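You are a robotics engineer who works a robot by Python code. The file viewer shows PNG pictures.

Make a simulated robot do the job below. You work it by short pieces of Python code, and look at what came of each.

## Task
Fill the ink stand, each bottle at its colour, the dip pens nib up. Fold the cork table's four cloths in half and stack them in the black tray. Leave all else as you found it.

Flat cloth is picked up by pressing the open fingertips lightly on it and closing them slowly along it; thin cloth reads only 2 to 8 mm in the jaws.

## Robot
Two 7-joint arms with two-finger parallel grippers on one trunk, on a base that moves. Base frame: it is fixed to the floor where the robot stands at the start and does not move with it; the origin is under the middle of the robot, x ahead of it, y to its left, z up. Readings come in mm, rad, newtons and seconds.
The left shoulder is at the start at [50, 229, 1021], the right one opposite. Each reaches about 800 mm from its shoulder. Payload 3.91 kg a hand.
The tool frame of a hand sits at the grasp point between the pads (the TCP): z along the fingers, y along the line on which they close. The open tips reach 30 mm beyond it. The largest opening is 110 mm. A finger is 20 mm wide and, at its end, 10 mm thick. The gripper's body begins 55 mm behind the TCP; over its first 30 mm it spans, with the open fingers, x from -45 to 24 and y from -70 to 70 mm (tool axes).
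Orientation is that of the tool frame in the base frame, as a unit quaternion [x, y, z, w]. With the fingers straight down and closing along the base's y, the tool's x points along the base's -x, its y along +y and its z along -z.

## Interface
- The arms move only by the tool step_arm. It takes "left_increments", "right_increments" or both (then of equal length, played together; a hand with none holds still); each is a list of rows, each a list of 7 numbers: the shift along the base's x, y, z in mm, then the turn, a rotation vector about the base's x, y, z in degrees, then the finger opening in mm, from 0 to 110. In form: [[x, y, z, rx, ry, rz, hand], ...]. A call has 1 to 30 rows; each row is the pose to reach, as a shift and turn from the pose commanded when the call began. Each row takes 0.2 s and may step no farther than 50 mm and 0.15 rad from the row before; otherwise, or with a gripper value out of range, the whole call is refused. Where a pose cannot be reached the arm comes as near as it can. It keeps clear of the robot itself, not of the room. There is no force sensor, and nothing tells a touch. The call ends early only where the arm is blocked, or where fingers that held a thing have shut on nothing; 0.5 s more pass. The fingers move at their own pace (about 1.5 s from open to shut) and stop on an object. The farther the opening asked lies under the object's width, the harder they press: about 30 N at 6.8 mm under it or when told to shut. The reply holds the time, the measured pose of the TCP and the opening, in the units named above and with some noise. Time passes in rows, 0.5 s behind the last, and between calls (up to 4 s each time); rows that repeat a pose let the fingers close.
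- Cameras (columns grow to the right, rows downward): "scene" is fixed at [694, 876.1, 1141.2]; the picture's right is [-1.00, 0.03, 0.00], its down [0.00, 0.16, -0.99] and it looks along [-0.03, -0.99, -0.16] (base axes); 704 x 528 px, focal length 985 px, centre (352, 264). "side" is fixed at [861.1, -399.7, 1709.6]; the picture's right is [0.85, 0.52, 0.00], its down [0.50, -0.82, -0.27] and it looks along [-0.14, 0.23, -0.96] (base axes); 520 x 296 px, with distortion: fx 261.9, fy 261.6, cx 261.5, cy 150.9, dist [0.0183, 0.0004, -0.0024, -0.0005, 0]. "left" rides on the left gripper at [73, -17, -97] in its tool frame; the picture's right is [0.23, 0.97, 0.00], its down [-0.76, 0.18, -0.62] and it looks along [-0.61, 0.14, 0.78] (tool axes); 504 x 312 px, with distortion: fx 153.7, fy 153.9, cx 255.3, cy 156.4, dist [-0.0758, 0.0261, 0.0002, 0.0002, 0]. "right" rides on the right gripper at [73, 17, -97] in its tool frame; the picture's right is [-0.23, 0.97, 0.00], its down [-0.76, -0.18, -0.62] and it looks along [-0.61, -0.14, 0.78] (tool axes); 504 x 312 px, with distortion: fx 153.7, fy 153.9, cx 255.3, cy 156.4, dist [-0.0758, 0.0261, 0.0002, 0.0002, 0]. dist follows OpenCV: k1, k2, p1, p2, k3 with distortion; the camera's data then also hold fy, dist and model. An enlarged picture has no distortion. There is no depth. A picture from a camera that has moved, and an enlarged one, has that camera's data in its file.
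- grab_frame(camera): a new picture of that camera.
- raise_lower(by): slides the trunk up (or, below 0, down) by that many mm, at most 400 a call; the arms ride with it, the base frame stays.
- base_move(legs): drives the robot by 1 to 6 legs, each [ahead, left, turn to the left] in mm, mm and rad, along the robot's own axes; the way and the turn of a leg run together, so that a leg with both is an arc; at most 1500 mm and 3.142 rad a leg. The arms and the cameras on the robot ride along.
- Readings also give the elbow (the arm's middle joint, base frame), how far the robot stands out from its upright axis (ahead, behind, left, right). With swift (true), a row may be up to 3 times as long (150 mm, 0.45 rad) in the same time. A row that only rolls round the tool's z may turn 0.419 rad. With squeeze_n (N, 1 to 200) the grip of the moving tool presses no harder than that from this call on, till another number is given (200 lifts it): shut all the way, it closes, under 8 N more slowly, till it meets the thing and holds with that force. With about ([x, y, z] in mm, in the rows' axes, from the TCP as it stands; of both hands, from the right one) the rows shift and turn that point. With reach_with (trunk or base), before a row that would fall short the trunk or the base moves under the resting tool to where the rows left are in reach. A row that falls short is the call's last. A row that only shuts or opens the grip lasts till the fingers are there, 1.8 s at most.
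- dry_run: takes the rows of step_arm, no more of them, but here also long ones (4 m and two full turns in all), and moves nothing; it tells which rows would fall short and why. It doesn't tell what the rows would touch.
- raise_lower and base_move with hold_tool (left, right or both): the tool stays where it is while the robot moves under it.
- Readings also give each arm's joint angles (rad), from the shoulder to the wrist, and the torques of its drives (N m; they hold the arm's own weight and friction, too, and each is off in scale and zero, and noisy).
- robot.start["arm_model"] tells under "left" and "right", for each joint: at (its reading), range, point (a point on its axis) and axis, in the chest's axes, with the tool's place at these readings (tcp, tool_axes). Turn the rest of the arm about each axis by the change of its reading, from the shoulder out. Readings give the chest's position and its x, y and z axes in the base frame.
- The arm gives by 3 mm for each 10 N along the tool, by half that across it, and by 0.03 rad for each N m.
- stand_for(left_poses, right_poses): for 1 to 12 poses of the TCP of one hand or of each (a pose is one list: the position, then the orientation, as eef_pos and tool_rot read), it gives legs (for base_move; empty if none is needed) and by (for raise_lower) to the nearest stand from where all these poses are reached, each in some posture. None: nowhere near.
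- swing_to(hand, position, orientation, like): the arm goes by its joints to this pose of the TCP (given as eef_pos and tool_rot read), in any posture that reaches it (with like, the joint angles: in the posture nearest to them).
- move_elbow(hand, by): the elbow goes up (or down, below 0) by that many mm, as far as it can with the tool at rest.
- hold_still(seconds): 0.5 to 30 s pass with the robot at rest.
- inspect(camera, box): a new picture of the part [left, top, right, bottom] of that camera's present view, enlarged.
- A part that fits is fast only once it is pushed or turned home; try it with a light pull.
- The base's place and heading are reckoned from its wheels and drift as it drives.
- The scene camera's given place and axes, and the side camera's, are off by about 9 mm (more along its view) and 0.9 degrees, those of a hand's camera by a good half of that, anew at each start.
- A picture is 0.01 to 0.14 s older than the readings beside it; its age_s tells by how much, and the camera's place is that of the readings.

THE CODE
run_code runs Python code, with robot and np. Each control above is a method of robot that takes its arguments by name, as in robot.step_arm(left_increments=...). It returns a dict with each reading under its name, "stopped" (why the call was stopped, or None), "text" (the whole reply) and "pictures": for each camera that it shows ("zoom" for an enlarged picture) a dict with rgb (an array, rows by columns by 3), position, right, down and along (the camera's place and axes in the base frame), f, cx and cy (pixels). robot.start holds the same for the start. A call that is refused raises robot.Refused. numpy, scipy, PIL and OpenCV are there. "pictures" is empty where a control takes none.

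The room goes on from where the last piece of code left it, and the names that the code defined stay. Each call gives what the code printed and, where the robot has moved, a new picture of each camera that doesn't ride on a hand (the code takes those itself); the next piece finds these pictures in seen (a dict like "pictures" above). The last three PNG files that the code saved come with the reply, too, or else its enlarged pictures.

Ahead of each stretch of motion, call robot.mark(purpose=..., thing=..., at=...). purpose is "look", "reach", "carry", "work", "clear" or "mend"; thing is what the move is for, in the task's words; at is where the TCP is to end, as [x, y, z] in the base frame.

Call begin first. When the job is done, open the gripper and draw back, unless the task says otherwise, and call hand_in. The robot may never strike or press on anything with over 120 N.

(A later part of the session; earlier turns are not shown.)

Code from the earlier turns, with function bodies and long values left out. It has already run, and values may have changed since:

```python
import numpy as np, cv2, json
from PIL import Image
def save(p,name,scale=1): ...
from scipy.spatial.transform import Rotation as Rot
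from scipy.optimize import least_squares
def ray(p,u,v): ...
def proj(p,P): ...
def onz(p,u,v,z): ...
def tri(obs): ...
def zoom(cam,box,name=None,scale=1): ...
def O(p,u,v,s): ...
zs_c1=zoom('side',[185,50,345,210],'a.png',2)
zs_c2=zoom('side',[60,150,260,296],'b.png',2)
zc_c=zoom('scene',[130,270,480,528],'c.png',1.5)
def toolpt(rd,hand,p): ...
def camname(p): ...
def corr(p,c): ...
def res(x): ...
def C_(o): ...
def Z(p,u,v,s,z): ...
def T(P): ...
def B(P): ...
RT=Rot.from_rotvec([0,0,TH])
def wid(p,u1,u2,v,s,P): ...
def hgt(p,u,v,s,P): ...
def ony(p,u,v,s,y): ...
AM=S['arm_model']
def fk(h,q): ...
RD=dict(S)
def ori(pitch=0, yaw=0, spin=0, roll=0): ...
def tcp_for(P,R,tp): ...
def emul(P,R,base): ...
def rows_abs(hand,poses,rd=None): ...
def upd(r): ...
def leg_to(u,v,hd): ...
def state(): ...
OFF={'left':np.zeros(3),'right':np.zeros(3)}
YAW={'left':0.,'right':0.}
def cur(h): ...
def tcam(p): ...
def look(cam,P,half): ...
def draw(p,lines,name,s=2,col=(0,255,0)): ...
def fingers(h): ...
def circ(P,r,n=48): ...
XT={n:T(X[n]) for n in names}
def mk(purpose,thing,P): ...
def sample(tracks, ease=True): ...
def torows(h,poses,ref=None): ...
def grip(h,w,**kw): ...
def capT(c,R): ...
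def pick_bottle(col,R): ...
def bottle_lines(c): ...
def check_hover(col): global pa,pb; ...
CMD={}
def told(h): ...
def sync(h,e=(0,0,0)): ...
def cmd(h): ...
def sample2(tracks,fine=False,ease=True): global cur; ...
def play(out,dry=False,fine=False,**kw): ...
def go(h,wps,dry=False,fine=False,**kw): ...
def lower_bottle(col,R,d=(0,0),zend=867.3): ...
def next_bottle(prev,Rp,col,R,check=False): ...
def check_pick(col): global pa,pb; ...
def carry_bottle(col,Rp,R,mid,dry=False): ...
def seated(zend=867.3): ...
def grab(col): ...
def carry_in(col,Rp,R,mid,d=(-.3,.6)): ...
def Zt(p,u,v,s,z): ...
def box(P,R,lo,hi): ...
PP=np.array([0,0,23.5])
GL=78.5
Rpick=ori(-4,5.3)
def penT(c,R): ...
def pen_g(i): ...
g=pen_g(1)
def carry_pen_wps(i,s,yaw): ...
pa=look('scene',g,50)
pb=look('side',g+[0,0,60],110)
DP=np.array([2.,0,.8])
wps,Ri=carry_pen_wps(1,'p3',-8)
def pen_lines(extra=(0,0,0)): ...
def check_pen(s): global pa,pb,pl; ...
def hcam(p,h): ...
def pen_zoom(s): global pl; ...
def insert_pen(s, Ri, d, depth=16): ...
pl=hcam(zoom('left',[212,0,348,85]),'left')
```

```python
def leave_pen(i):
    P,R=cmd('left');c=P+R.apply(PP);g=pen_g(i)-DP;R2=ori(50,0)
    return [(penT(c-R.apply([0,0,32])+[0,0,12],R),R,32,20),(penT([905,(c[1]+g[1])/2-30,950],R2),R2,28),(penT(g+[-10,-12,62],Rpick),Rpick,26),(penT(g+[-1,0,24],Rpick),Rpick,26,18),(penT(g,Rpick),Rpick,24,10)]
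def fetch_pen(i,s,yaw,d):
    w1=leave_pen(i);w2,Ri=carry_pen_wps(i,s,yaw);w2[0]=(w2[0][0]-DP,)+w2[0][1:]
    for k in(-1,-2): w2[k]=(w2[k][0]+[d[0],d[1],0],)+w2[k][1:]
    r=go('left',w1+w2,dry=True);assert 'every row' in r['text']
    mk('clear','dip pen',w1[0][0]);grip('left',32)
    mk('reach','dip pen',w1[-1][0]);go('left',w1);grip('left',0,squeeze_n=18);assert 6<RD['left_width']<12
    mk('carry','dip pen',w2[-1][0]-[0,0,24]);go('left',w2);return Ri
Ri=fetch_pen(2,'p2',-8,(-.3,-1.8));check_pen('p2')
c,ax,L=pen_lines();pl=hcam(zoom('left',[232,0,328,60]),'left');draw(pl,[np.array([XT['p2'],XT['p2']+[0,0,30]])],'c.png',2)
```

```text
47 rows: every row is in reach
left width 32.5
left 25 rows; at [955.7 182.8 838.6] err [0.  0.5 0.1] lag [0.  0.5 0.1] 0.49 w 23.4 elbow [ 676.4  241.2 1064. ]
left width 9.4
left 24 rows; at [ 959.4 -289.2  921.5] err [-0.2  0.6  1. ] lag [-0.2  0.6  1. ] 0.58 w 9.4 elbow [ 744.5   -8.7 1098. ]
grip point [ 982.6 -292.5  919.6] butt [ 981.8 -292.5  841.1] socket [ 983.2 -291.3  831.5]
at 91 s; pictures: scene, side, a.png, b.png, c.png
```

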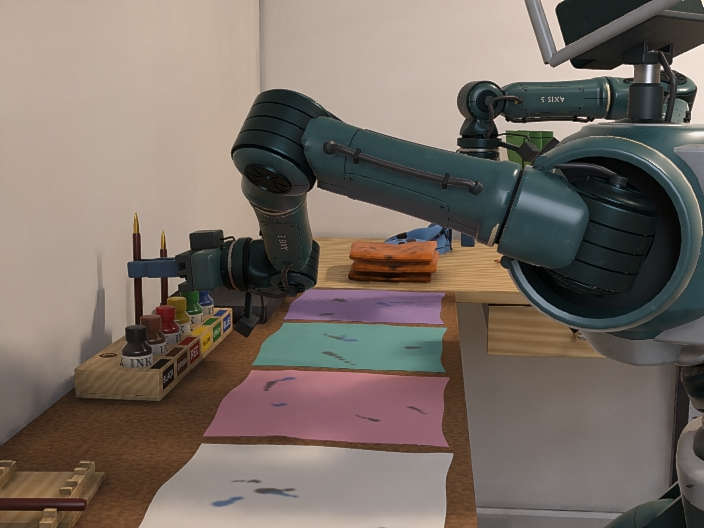

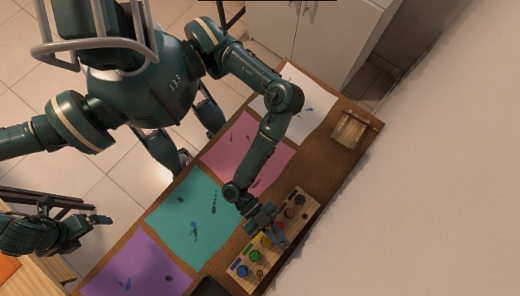

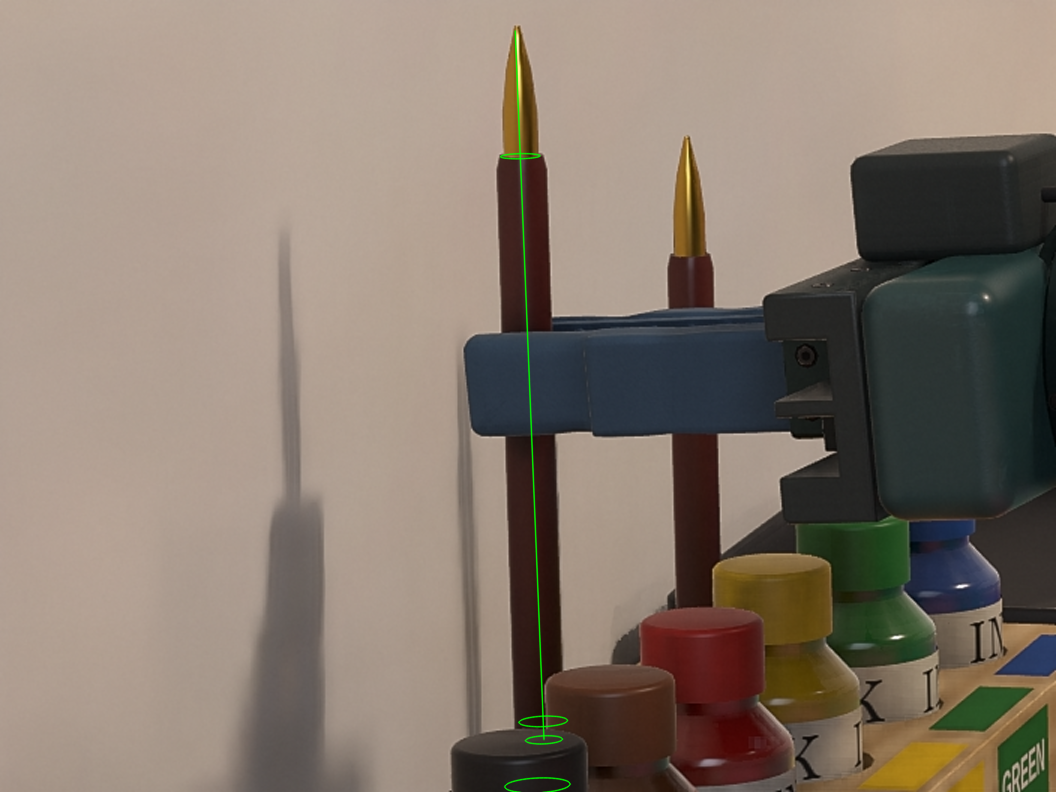

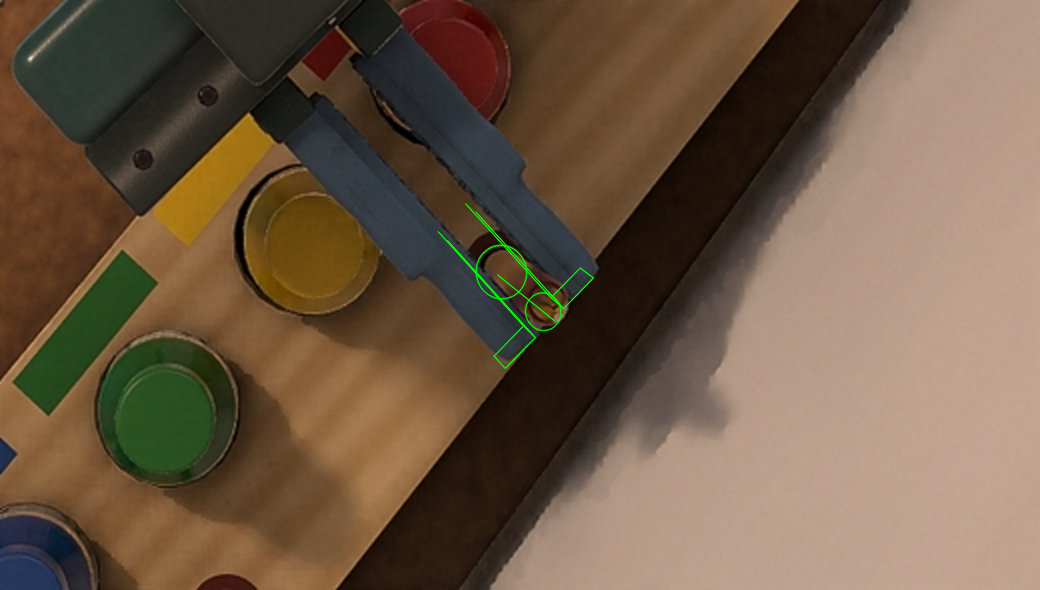

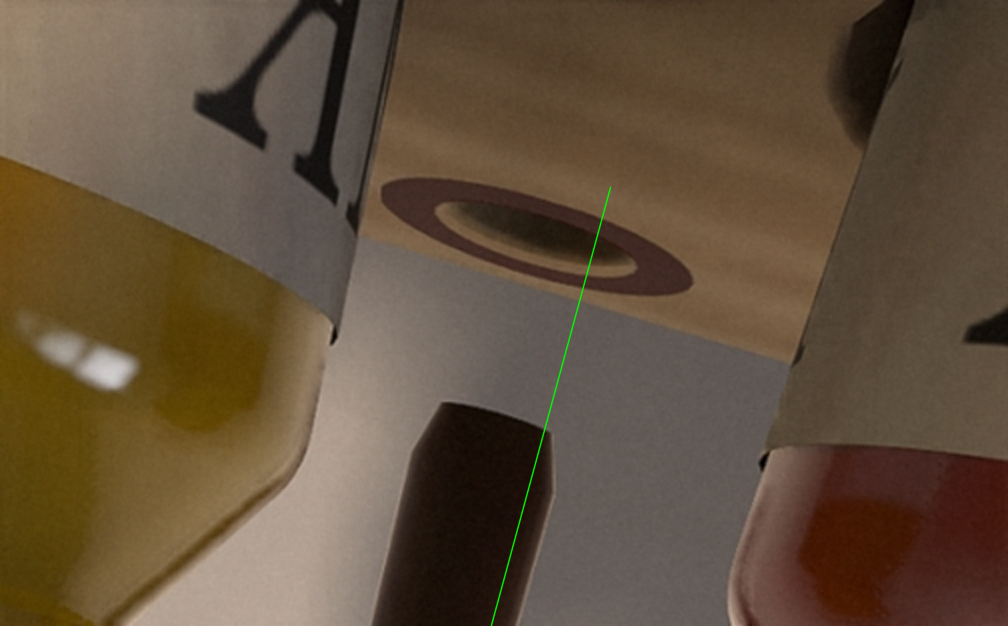

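```python
insert_pen('p2',Ri,(.8,-.6))
c,ax,L=pen_lines();assert abs(told('left')[0][2]-CMD['left'][0][2])<1.6
pa=look('scene',c-[0,0,5],85);draw(pa,L,'a.png',1)
```

```text
left 7 rows; at [ 960.2 -290.3  896.3] err [-0.3  0.1  0.8] lag [-0.3  0.1  0.8] 0.58 w 9.4 elbow [ 743.2  -23.7 1093. ]
at 92 s; pictures: scene, side, a.png
```

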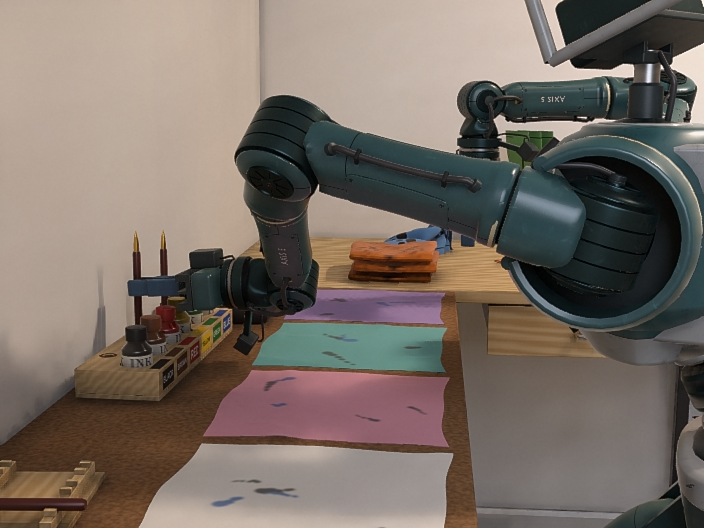

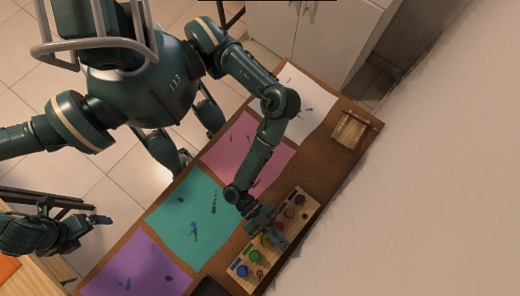

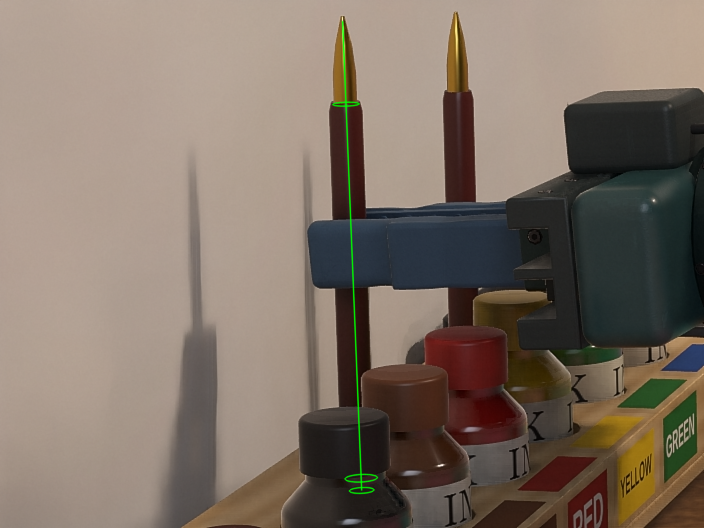

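```python
Ri=fetch_pen(3,'p1',-8,(.4,-2.2));check_pen('p1')
c,ax,L=pen_lines();pl=hcam(zoom('left',[232,0,328,60]),'left');draw(pl,[np.array([XT['p1'],XT['p1']+[0,0,30]])],'c.png',2)
```

```text
45 rows: left hand would fall short: row 22, 23 (row 22: joint 3, 5 at its end (1 is at the shoulder); short by 20.0 mm and 0.0 rad; another posture of the arm reaches the last pose; with reach_with the robot looks for a place from which the rows are in reach)
Traceback (most recent call last):
  File "code30", line 1, in <module>
    Ri=fetch_pen(3,'p1',-8,(.4,-2.2));check_pen('p1')
  File "code28", line 7, in fetch_pen
    r=go('left',w1+w2,dry=True);assert 'every row' in r['text']
                                       ^^^^^^^^^^^^^^^^^^^^^^^^
AssertionError
at 92 s; pictures: scene, side
```

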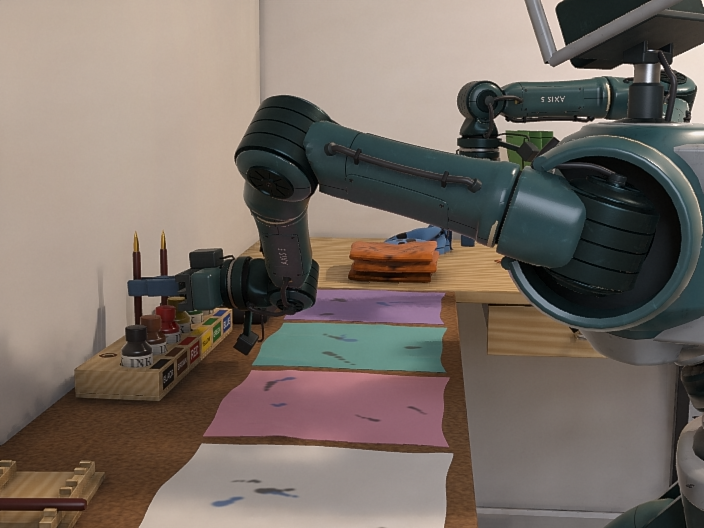

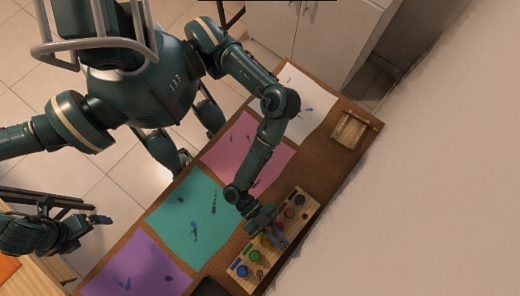

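```python
state()
for yaw in(-20,-8,0,4,7,10):
    w1=leave_pen(3);w2,Ri_=carry_pen_wps(3,'p1',yaw)
    w3=[(w2[-1][0]-[0,0,25],Ri_,0),(w2[-1][0]-[35,0,13],Ri_,32)]
    print(yaw,end=' ');go('left',w1+w2+w3,dry=True)
```

```text
t 92.3 base [ 337.7 -167.3] -15.9 chest z 1021.4
left tcp [ 959.  -290.   897.3] yaw,-pitch,roll [ -7.  -85.4  -1.1] w 9.4 elbow [ 743.2  -23.7 1093. ] q [1.84, 0.12, -2.29, 1.59, -2.86, 1.38, -0.91]
right tcp [ 525.4 -611.5  947.5] yaw,-pitch,roll [-15.9   0.4   0.4] w 110.0 elbow [ 232.  -676.4 1141. ] q [0.28, 1.96, -0.06, 2.2, -1.12, 1.53, -2.59]
-20 47 rows: left hand would fall short: row 19, 20, 21, 22, 23, 24 (row 19: joint 5 at its end (1 is at the shoulder); short by 10.0 mm and 0.035 rad; another posture of the arm reaches the last pose; with reach_with the robot looks for a place from which the rows are in reach)
-8 47 rows: left hand would fall short: row 22, 23, 24 (row 22: joint 3, 5 at its end (1 is at the shoulder); short by 19.0 mm and 0.0 rad; another posture of the arm reaches the last pose; with reach_with the robot looks for a place from which the rows are in reach)
0 47 rows: every row is in reach
4 47 rows: every row is in reach
7 47 rows: every row is in reach
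10 47 rows: every row is in reach
at 92 s; pictures: scene, side
```

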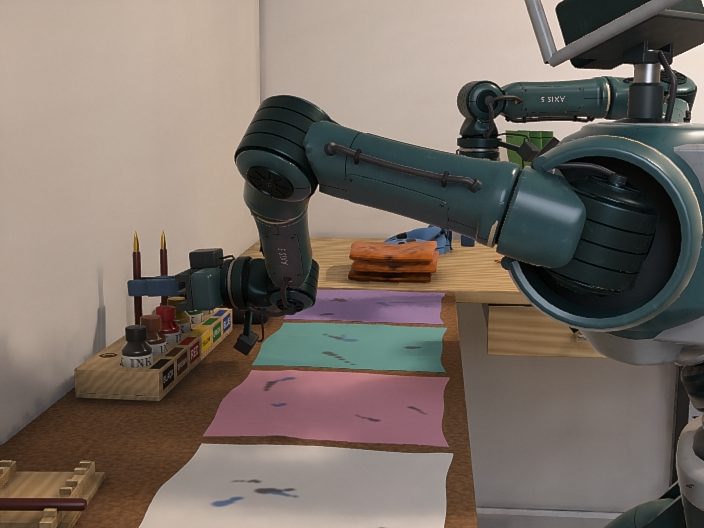

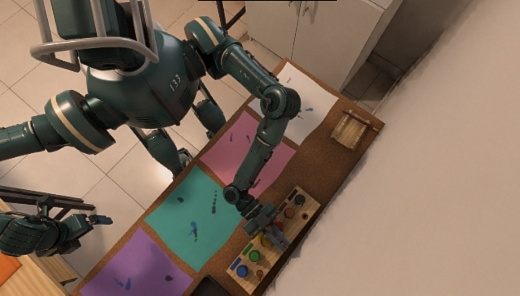

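```python
Ri=fetch_pen(3,'p1',3,(.4,-2.2));check_pen('p1')
c,ax,L=pen_lines();pl=hcam(zoom('left',[232,0,328,60]),'left');draw(pl,[np.array([XT['p1'],XT['p1']+[0,0,30]])],'c.png',2);state()
```

```text
45 rows: every row is in reach
left width 32.5
left 24 rows; at [952.  226.3 839. ] err [-0.5 -0.2  0.6] lag [-0.5 -0.2  0.6] 0.42 w 23.4 elbow [ 668.3  250.6 1065.1]
left width 9.4
left 23 rows; at [ 963.3 -182.5  921.1] err [-0.1  0.4  0.6] lag [-0.1  0.4  0.6] 0.38 w 9.4 elbow [ 746.4   56.8 1102.9]
grip point [ 986.7 -181.3  919.3] butt [ 986.3 -181.7  840.8] socket [ 986.3 -179.5  831.5]
t 104.4 base [ 337.7 -167.3] -15.9 chest z 1021.7
left tcp [ 962.1 -182.2  922.1] yaw,-pitch,roll [  5.7 -85.7  -2.8] w 9.4 elbow [ 746.4   56.8 1102.9] q [1.9, 0.38, -2.26, 1.82, -2.87, 1.54, -0.96]
right tcp [ 525.4 -611.5  947.5] yaw,-pitch,roll [-15.9   0.4   0.4] w 110.0 elbow [ 232.3 -676.6 1140. ] q [0.28, 1.96, -0.06, 2.2, -1.12, 1.53, -2.59]
at 104 s; pictures: scene, side, a.png, b.png, c.png
```

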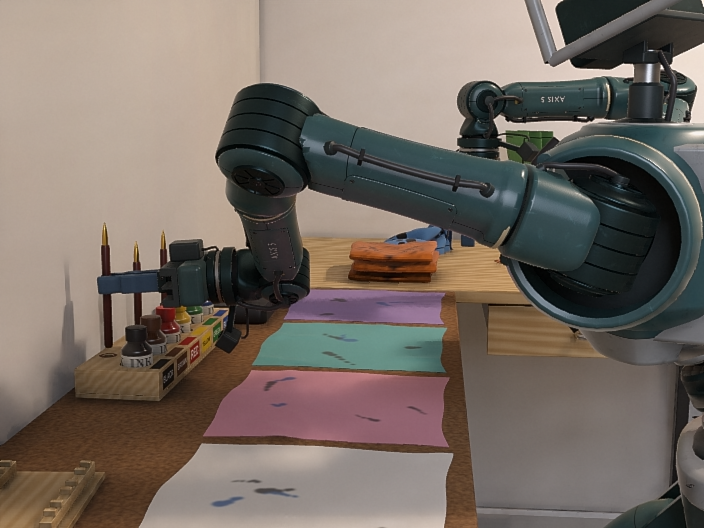

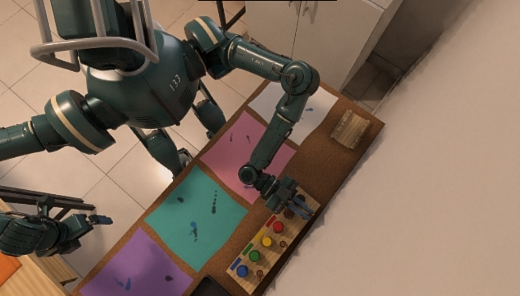

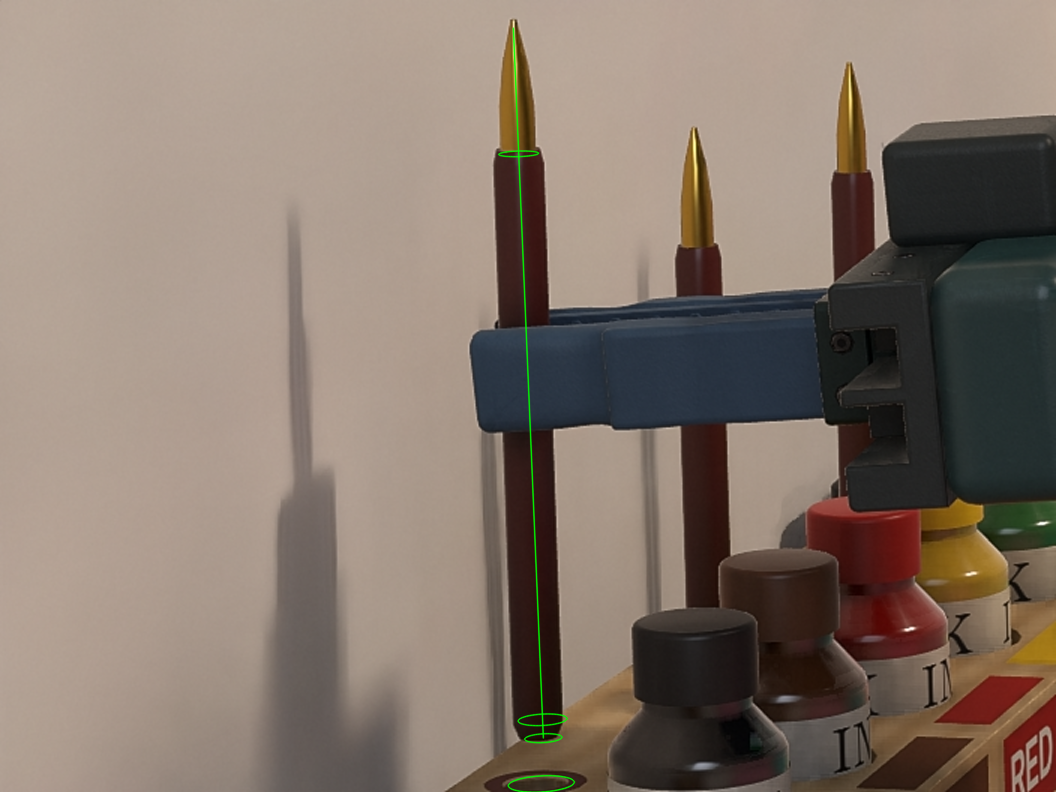

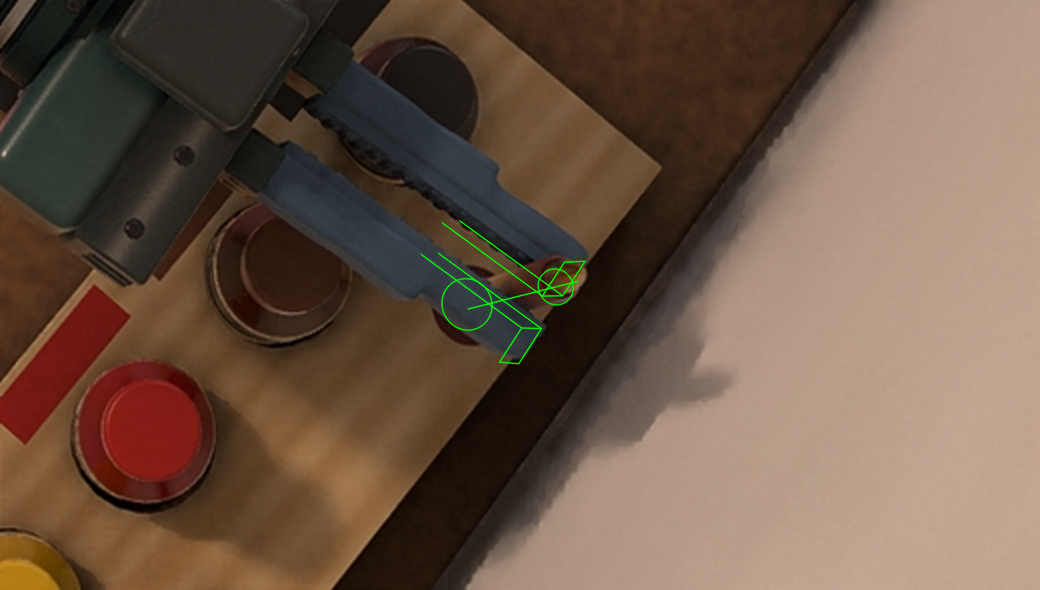

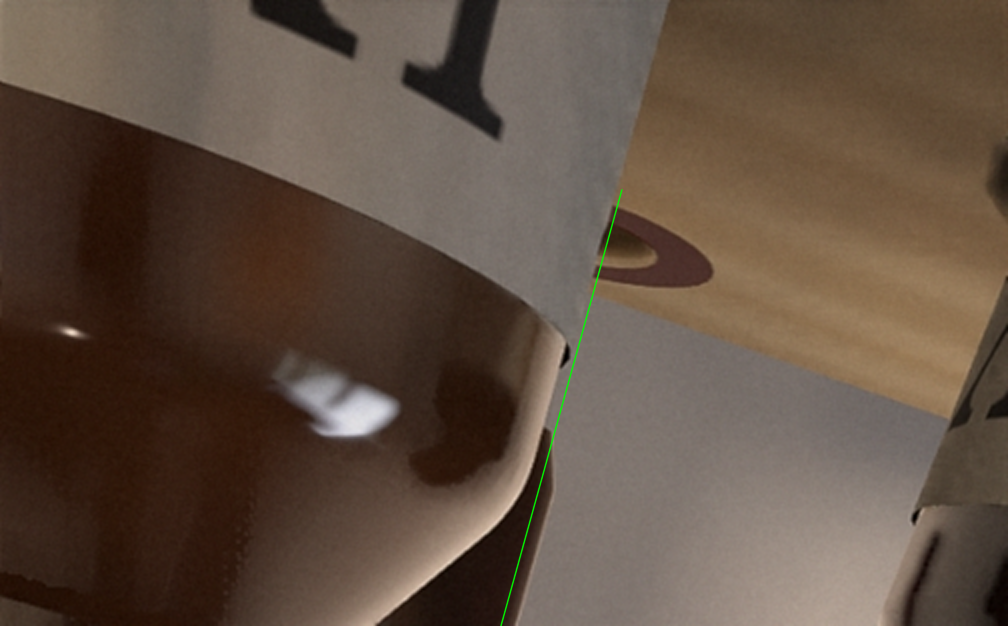

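```python
P,R=cmd('left')
r=go('left',[(P+[.9,.5,-25],R,0,5)],dry=True);assert 'every row' in r['text']
insert_pen('p1',Ri,(.9,.5))
c,ax,L=pen_lines()
pa=look('scene',c-[0,0,5],85);draw(pa,L,'a.png',1.5);state()
```

```text
7 rows: every row is in reach
left 7 rows; at [ 964.  -182.3  896.5] err [-0.2  0.1  1. ] lag [-0.2  0.1  1. ] 0.45 w 9.4 elbow [ 748.1   41.9 1099. ]
t 106.3 base [ 337.7 -167.3] -15.9 chest z 1021.7
left tcp [ 962.8 -182.   897.5] yaw,-pitch,roll [  5.7 -85.6  -2.8] w 9.4 elbow [ 748.1   41.9 1099. ] q [1.88, 0.33, -2.34, 1.79, -2.87, 1.54, -0.88]
right tcp [ 525.4 -611.4  947.5] yaw,-pitch,roll [-15.9   0.4   0.4] w 110.0 elbow [ 232.3 -676.6 1140. ] q [0.28, 1.96, -0.06, 2.2, -1.12, 1.53, -2.59]
at 106 s; pictures: scene, side, a.png
```

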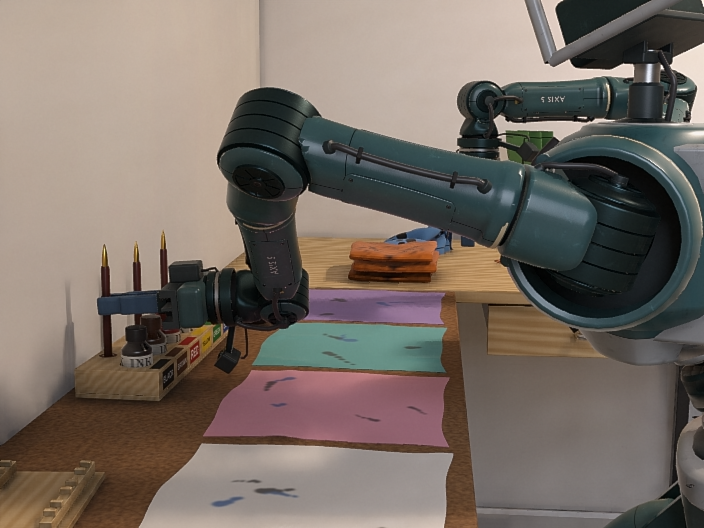

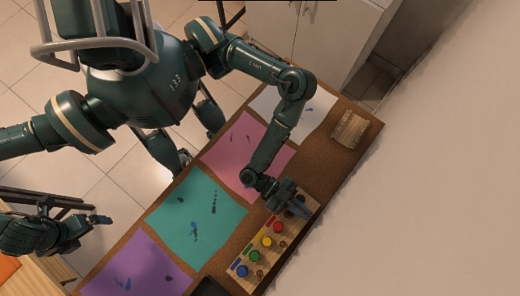

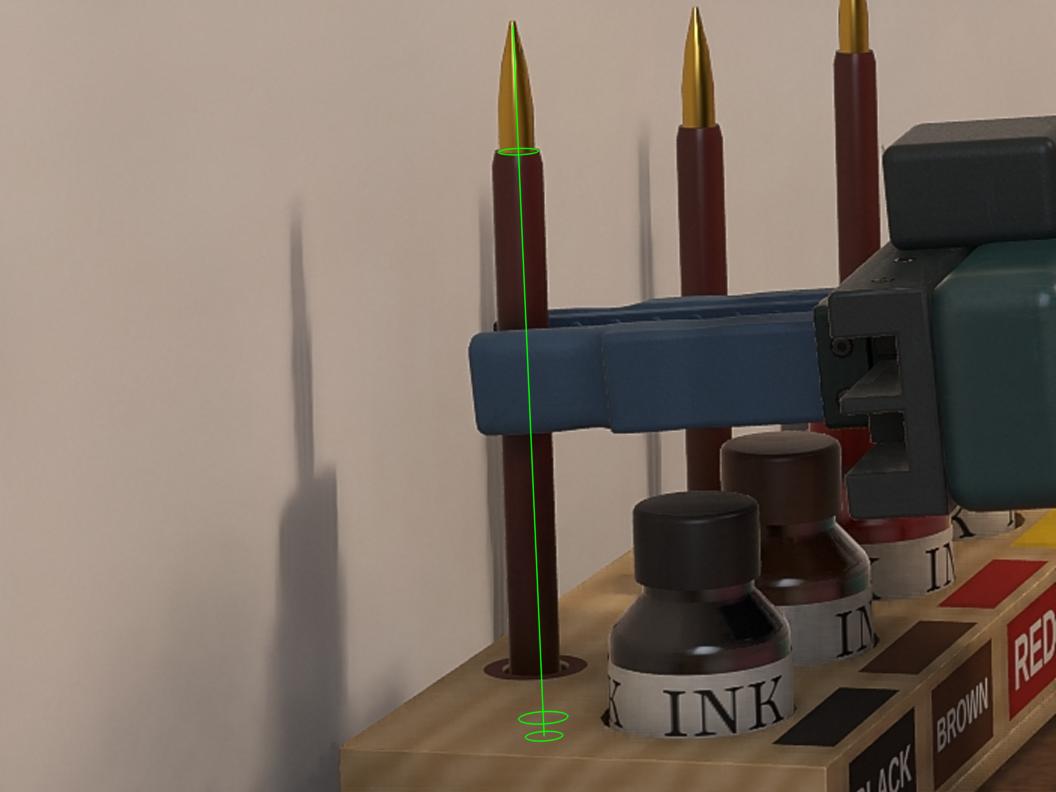

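```python
def rect(p,u0,u1,v0,v1,z,s=1.0):
    # top view: rows = u (far at top), columns = v (left at left)
    uu=np.arange(u1,u0,-1/s);vv=np.arange(v1,v0,-1/s);U,V=np.meshgrid(uu,vv,indexing='ij')
    uv=proj(p,np.stack([U.ravel(),V.ravel(),np.full(U.size,z)],1)).reshape(U.shape+(2,)).astype(np.float32)
    return cv2.remap(np.ascontiguousarray(p['rgb']),uv[...,0],uv[...,1],cv2.INTER_CUBIC)
a=rect(tcam(zs_c1),540,1040,-830,300,796.4);b=rect(tcam(zs_c2),540,1040,-830,300,796.4);c3=rect(tcam(zc_c),540,1040,-830,300,796.4)
m=a.copy();m[:,560:]=b[:,560:];m[m.sum(2)==0]=c3[m.sum(2)==0]
mm=m.copy()
cv2.line(mm,(0,1040-702),(1130,1040-702),(0,255,0),1)
Image.fromarray(mm).save('a.png')
hsv=cv2.cvtColor(m,cv2.COLOR_RGB2HSV).astype(int)
cork=(hsv[...,0]>6)&(hsv[...,0]<22)&(hsv[...,1]>85)
for u in(677,702,727):
    row=~cork[1040-u];e=np.flatnonzero(np.diff(row.astype(int)));print(u,(300-e-.5).tolist())
for v in(256,145,31,-15,-128,-240,-287,-400,-512,-560,-673,-785):
    col=~cork[:,300-v];e=1040-np.flatnonzero(np.diff(col.astype(int)))-.5;print(v,[x for x in e.tolist() if 565<x<845])
RL=lambda p=0:ori(p,0,90);RR=lambda p=0:ori(p,0,-90)
def tipT(c,R): return tcp_for(c,R,[0,0,30])
```

```text
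677 [267.5, 15.5, -2.5, -257.5, -275.5, -530.5, -547.5, -808.5]
702 [266.5, 12.5, -3.5, -260.5, -276.5, -532.5, -549.5, -809.5]
727 [264.5, 12.5, -6.5, -260.5, -279.5, -533.5, -551.5, -809.5]
256 [830.5, 580.5]
145 [835.5, 581.5]
31 [825.5, 574.5]
-15 [830.5, 579.5]
-128 [836.5, 580.5]
-240 [825.5, 573.5]
-287 [830.5, 578.5]
-400 [836.5, 580.5]
-512 [825.5, 573.5]
-560 [831.5, 577.5]
-673 [836.5, 579.5]
-785 [826.5, 571.5]
at 106 s; pictures: a.png
```

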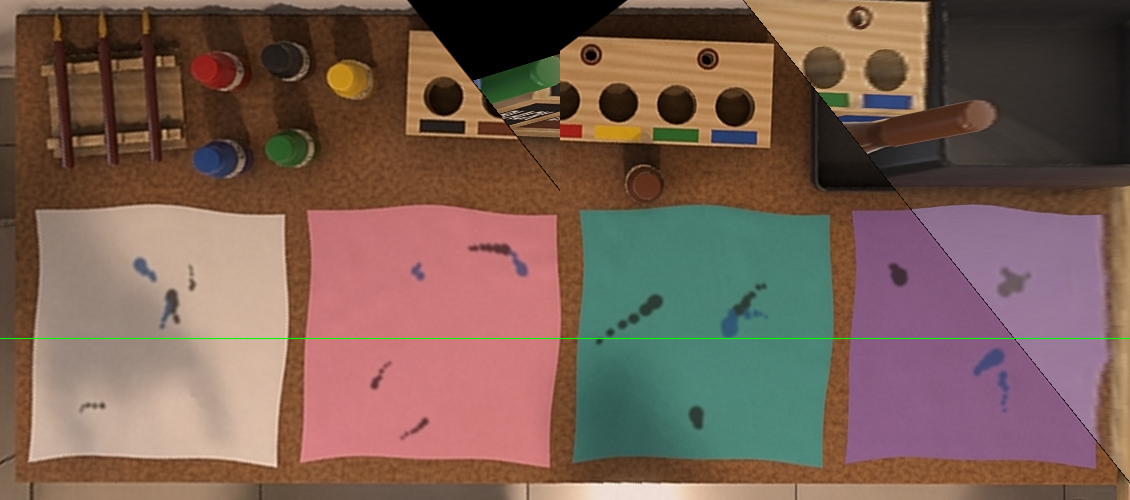

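```python
CL={'white':(np.array([705.3,251.5,0]),np.array([699.9,28,0])),'pink':(np.array([705.,-19.5,0]),np.array([699.6,-244.5,0])),
    'teal':(np.array([704.6,-292.,0]),np.array([699.5,-516.5,0])),'violet':(np.array([704.4,-565,0]),np.array([699.,-790,0]))}
RL=lambda p=0,y=-1.4:ori(p,y,90);RR=lambda p=0,y=-1.4:ori(p,y,-90)
def go2(L,R_,dry=False,fine=False,**kw): return play(sample2({'left':L,'right':R_},fine),dry,fine,**kw)
sync('right')
P,R=cmd('left');c=P+R.apply(PP);Pr,Rr=cmd('right')
l,r_=CL['white'];up=lambda z:np.array([0,0,z])
Lw=[(penT(c-R.apply([0,0,32])+[0,0,12],R),R,32,20),(np.array([850,60,965.]),ori(35,0,30),45),(tipT(l+up(880),RL()),RL(),50),(tipT(l+up(812),RL()),RL(),50,20)]
Rw=[(Pr+[8,10,0],Rr,105,20),(np.array([660,-300,950.]),ori(0,-8,-45),70),(tipT(r_+up(880),RR()),RR(),50),(tipT(r_+up(812),RR()),RR(),50,20)]
go2(Lw,Rw,dry=True)
def poses_for(l,r_,p,z):
    f=lambda P,R:[float(a) for a in np.r_[B(P),(RT*R).as_quat()]]
    return f(tipT(l+up(z),RL(p)),RL(p)),f(tipT(r_+up(z),RR(p)),RR(p))
pl_,pr_=zip(*[poses_for(l,r_,0,796),poses_for(l,r_,0,950)])
print(robot.stand_for(left_poses=list(pl_),right_poses=list(pr_)))
```

```text
28 rows: right hand would fall short: row 12, 13, 14, 15, 16, 17, 18, 19, 20, 21, 22, 23, 24, 25, 26, 27, 28 (row 12: joint 1, 2 at its end (1 is at the shoulder); short by 38.0 mm and 0.07 rad; no clear posture reaches the last pose from here; it does with the base 0.0 mm ahead and 100.0 to the left; it does with the tool turned by [0.524, -0.07, 0.0] rad about the base axes; with reach_with the robot looks for a place from which the rows are in reach)
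{'stopped': None, 'text': 'legs: [[0.0, 150.0, 0.0]]\nby: 0.0', 'legs': [[0.0, 150.0, 0.0]], 'by': 0.0, 'pictures': {}}
at 106 s; pictures: scene, side
```

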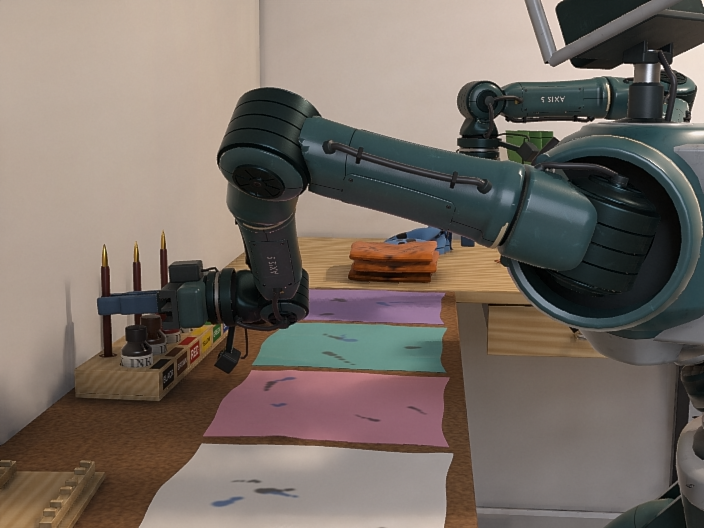

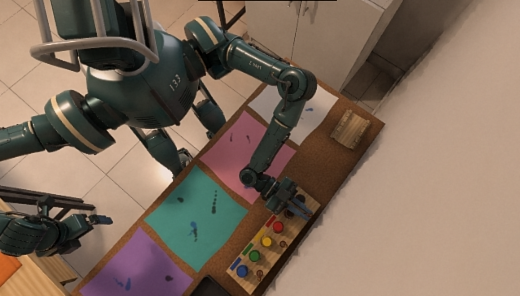

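```python
l,r_=CL['pink']
Lw=[(penT(c-R.apply([0,0,32])+[0,0,12],R),R,32,20),(np.array([830,-70,945.]),ori(40,0,25),45),(tipT(l+up(870)+[10,6,0],RL()),RL(),50),(tipT(l+up(806),RL()),RL(),50,20)]
Rw=[(Pr+[8,10,0],Rr,105,20),(np.array([630,-440,940.]),ori(0,-8,-40),70),(tipT(r_+up(870)+[-5,-12,0],RR()),RR(),50),(tipT(r_+up(806),RR()),RR(),50,20)]
go2(Lw+[(tipT(l+up(794),RL()),RL(),50),(tipT(l+up(960),RL()),RL(),0)],Rw+[(tipT(r_+up(794),RR()),RR(),50),(tipT(r_+up(960),RR()),RR(),0)],dry=True)
```

```text
45 rows: right hand would fall short: row 12, 13, 14, 15, 16, 17, 18, 19, 20, 21, 22, 23 (row 12: joint 1, 2 at its end (1 is at the shoulder); short by 27.0 mm and 0.105 rad; another posture of the arm reaches the last pose; with reach_with the robot looks for a place from which the rows are in reach)
at 106 s; pictures: scene, side
```

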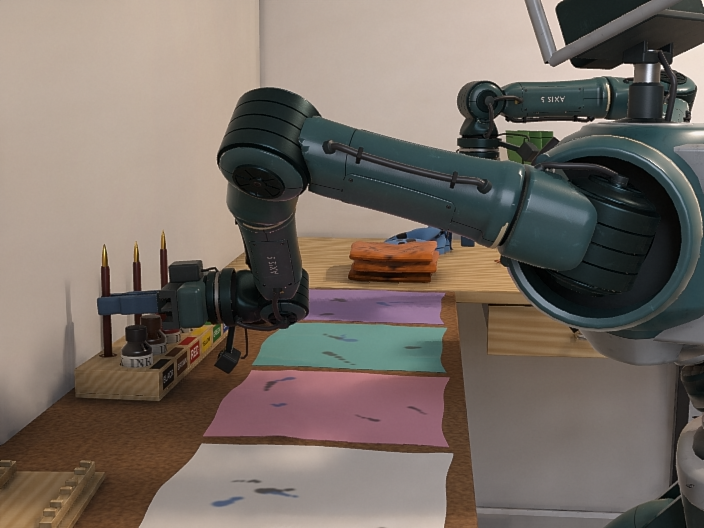

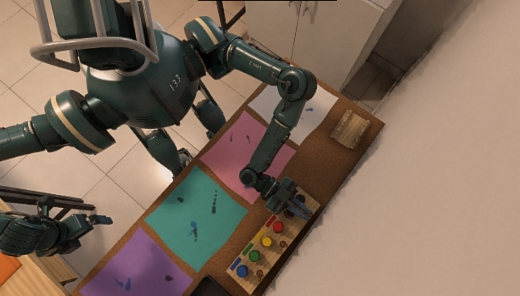

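```python
def chest():
    return T(RD['chest position']),RT.inv()*Rot.from_matrix(np.array(RD['chest axes']).T)
def fkT(h,q,ch=None):
    c,Rc=ch or chest();p,R,pts=fk(h,q);return c+Rc.apply(p),Rc*Rot.from_matrix(R),c+Rc.apply(pts)
def ik(h,P,R,q0,ez,ch=None):
    lo,hi=np.array(AM[h]['range']).T
    def f(q):
        p,Rq,pts=fkT(h,q,ch);return np.r_[p-P,300*(Rq*R.inv()).as_rotvec(),.05*(pts[3][2]-ez)]
    s=least_squares(f,np.clip(q0,lo+.01,hi-.01),bounds=(lo,hi));return s.x,np.abs(s.fun[:6]).max()
Pt=tipT(r_+up(885)+[0,-15,0],RR())
qr=np.array(RD['right_joint angles'])
for ez in(1000,1050,1100):
  for q0 in([1.7,.7,1.5,1.6,1.4,1.6,0],[1.7,.7,-1.5,1.6,-1.4,1.6,-.5]):
    q,e=ik('right',Pt,RR(),q0,ez);print(ez,np.round(q,2).tolist(),round(e,2),fkT('right',q)[2][3])
qg,e=ik('right',Pt,RR(),[1.7,.7,-1.5,1.6,-1.4,1.6,-.5],1060)
for s in np.linspace(0,1,9):
    p,R,pts=fkT('right',qr+(qg-qr)*s);print(round(s,2),'tip',p+R.apply([0,0,30]),'cam',p+R.apply([85,17,-105]),'wrist',pts[5],'elbow',pts[3])
```

```text
1000 [2.56, -0.4, 2.57, 2.28, 1.29, 1.19, 3.0] 219.41 [ 519.6 -344.3 1254.4]
1000 [1.48, 0.19, -1.21, 1.79, -1.59, 1.93, -0.24] 0.0 [ 607.8 -525.9 1000. ]
1050 [2.56, -0.4, 2.57, 2.28, 1.29, 1.19, 3.0] 219.4 [ 519.6 -344.3 1254.4]
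1050 [1.65, 0.24, -1.39, 1.79, -1.45, 1.75, -0.25] 0.0 [ 601.5 -538.4 1050. ]
1100 [2.56, -0.4, 2.57, 2.28, 1.29, 1.19, 3.0] 219.39 [ 519.5 -344.3 1254.5]
1100 [1.83, 0.25, -1.58, 1.79, -1.31, 1.57, -0.28] 0.0 [ 591.  -539.9 1100. ]
0.0 tip [ 524.9 -611.   917.3] cam [ 448.5 -572.6 1053.1] wrist [ 526.1 -613.1 1137.3] elbow [ 232.2 -676.7 1140.5]
0.12 tip [ 544.1 -602.7  894.7] cam [ 472.8 -566.2 1033.7] wrist [ 528.6 -641.8 1110.7] elbow [ 235.2 -697.5 1075.6]
0.25 tip [ 575.  -576.6  874.8] cam [ 514.2 -549.8 1020.9] wrist [ 551.2 -648.3 1081.5] elbow [ 263.9 -709.3 1017. ]
0.38 tip [ 612.  -534.2  863.4] cam [ 566.1 -519.5 1016.4] wrist [ 590.3 -630.1 1060.2] elbow [ 314.2 -711.   973. ]
0.5 tip [ 647.6 -479.1  862.2] cam [ 620.1 -471.6 1020.1] wrist [ 636.7 -587.2 1053.5] elbow [ 378.7 -701.3  949.7]
0.62 tip [ 675.1 -417.   868.5] cam [ 666.8 -405.8 1028.3] wrist [ 678.7 -522.  1061.8] elbow [ 448.2 -679.1  949.6]
0.75 tip [ 691.2 -355.1  877.2] cam [ 698.9 -327.3 1035. ] wrist [ 705.8 -440.1 1079.6] elbow [ 513.4 -644.3  971.5]
0.88 tip [ 697.5 -300.6  883.3] cam [ 714.6 -246.3 1033.3] wrist [ 712.5 -349.4 1097.3] elbow [ 565.9 -597.3 1010.7]
1.0 tip [ 699.6 -259.5  885. ] cam [ 718.7 -174.9 1020. ] wrist [ 699.7 -259.5 1105. ] elbow [ 599.8 -539.5 1060. ]
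at 106 s; pictures: none, as the robot has not moved
```

```python
Lw=[(penT(c-R0_.apply([0,0,32])+[0,0,12],R0_),R0_,32,20) for R0_ in [cmd('left')[1]]]+[(np.array([830,-70,945.]),ori(40,0,25),45),(tipT(l+up(880)+[0,10,0],RL()),RL(),50)]
r=go('left',Lw,dry=True);assert 'every row' in r['text']
mk('clear','dip pen',Lw[0][0]);grip('left',32)
mk('reach','pink cloth',tipT(l+up(796),RL()));go('left',Lw)
mk('reach','pink cloth',tipT(r_+up(796),RR()))
r=upd(robot.swing_to(hand='right',position=[float(a) for a in B(Pt-OFF['right'])],orientation=[float(a) for a in (RT*RR()).as_quat()],like=[float(a) for a in qg]))
sync('right');state()
go2([(tipT(l+up(806),RL()),RL(),50),(tipT(l+up(794),RL()),RL(),50),(tipT(l+up(960),RL()),RL(),0)],[(tipT(r_+up(806),RR()),RR(),50),(tipT(r_+up(794),RR()),RR(),50),(tipT(r_+up(960),RR()),RR(),0)],dry=True)
pa=look('scene',[700,-130,900],90);draw(pa,fingers('left')+fingers('right'),'a.png',1.5)
pb=look('side',[700,-130,950],190);draw(pb,fingers('left')+fingers('right'),'b.png',2)
```

```text
25 rows: every row is in reach
left width 32.5
left 25 rows; at [704.7  -8.8 910.5] err [-0.3  0.7  0.5] lag [-0.3  0.7  0.5] 0.47 w 49.4 elbow [ 624.7  281.8 1091. ]
t 116.4 base [ 337.7 -167.3] -15.9 chest z 1021.7
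left tcp [703.6  -8.5 912. ] yaw,-pitch,roll [88.5  0.3  0.2] w 49.4 elbow [ 624.7  281.8 1091. ] q [2.22, 1.22, -1.96, 2.35, -1.25, 1.58, -0.23]
right tcp [ 698.5 -259.   916. ] yaw,-pitch,roll [-91.4  -0.1   0.1] w 110.0 elbow [ 600.3 -538.9 1058.8] q [1.68, 0.24, -1.42, 1.8, -1.43, 1.72, -0.25]
12 rows: every row is in reach
at 116 s; pictures: scene, side, a.png, b.png
```

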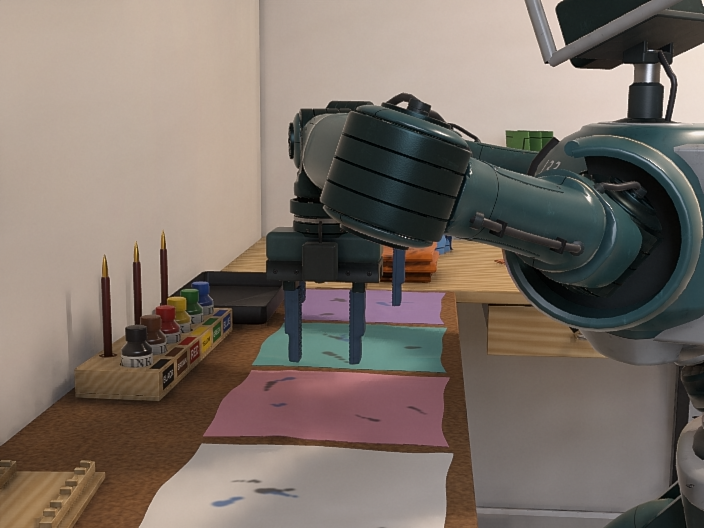

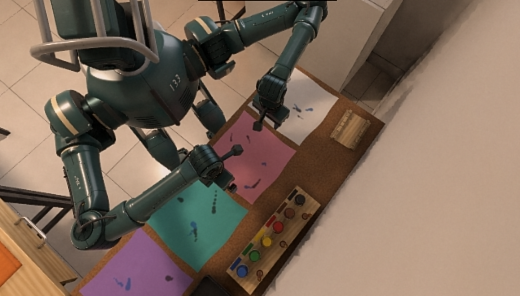

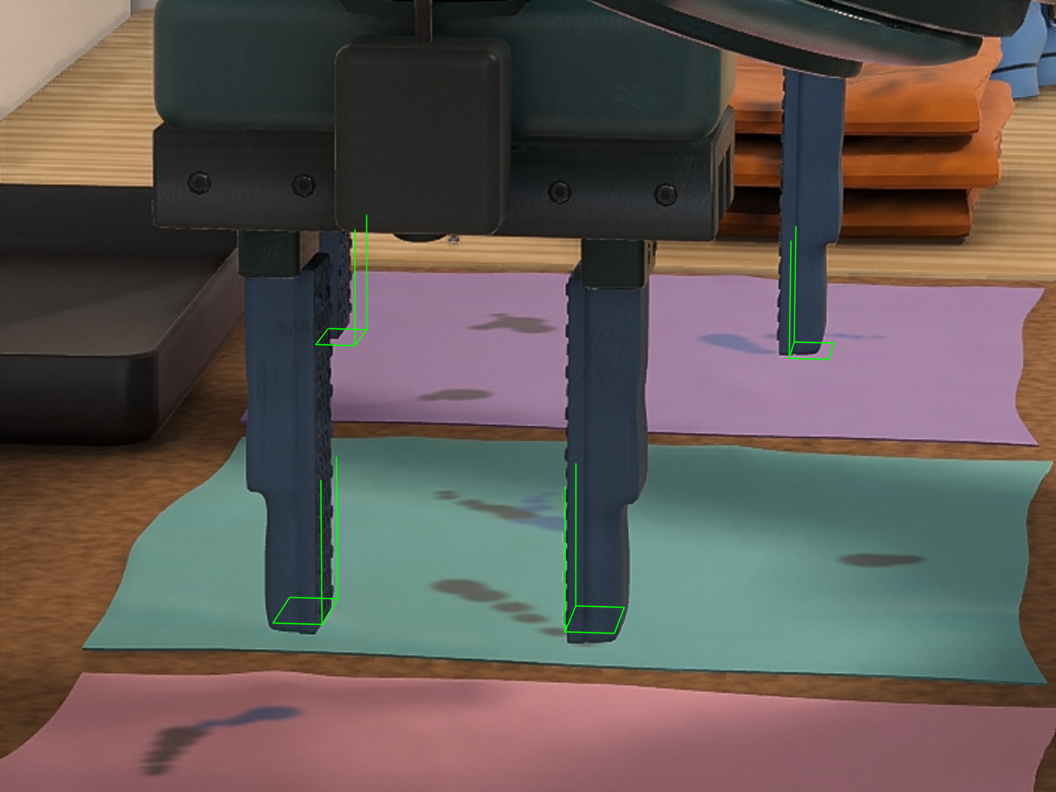

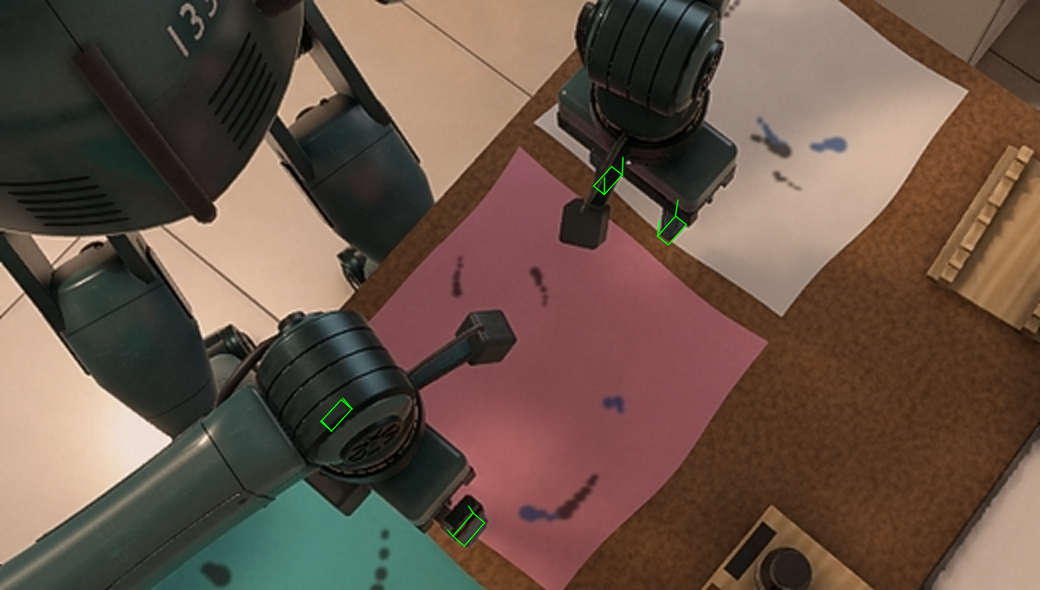

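```python
OFF['left']=OFF['left']+[.3,.5,-1.8];OFF['right']=OFF['right']+[2.7,0,.8]
go2([(tipT(l+up(840),RL()),RL(),50,25),(tipT(l+up(806),RL()),RL(),50,14)],[(tipT(r_+up(840),RR()),RR(),55,25),(tipT(r_+up(806),RR()),RR(),50,14)])
def check_tips(l,r_):
    global pa,pb
    pa=look('scene',(l*.55+r_*.45)+up(815),62);draw(pa,fingers('left')+fingers('right'),'a.png',1.5)
    ims=[]
    for h,c in(('left',l),('right',r_)):
        p=hcam(zoom(h,[150,50,360,180]),h)
        ims.append(draw(p,fingers(h)+[np.array([c+[-40,0,796.4],c+[40,0,796.4]])],None,2))
    Image.fromarray(np.vstack(ims)).save('b.png')
check_tips(l,r_)
```

```text
left 6 rows; at [704.5 -19.3 836.7] err [-0.5  0.2  0.7] lag [-0.5  0.2  0.7] 0.44 w 49.4 elbow [ 641.9  271.9 1077.1]
right 6 rows; at [ 699.8 -244.5  836.1] err [ 0.2 -0.   0.1] lag [ 0.2 -0.   0.1] 0.26 w 50.4 elbow [ 605.5 -531.3 1016.9]
at 118 s; pictures: scene, side, a.png, b.png
```

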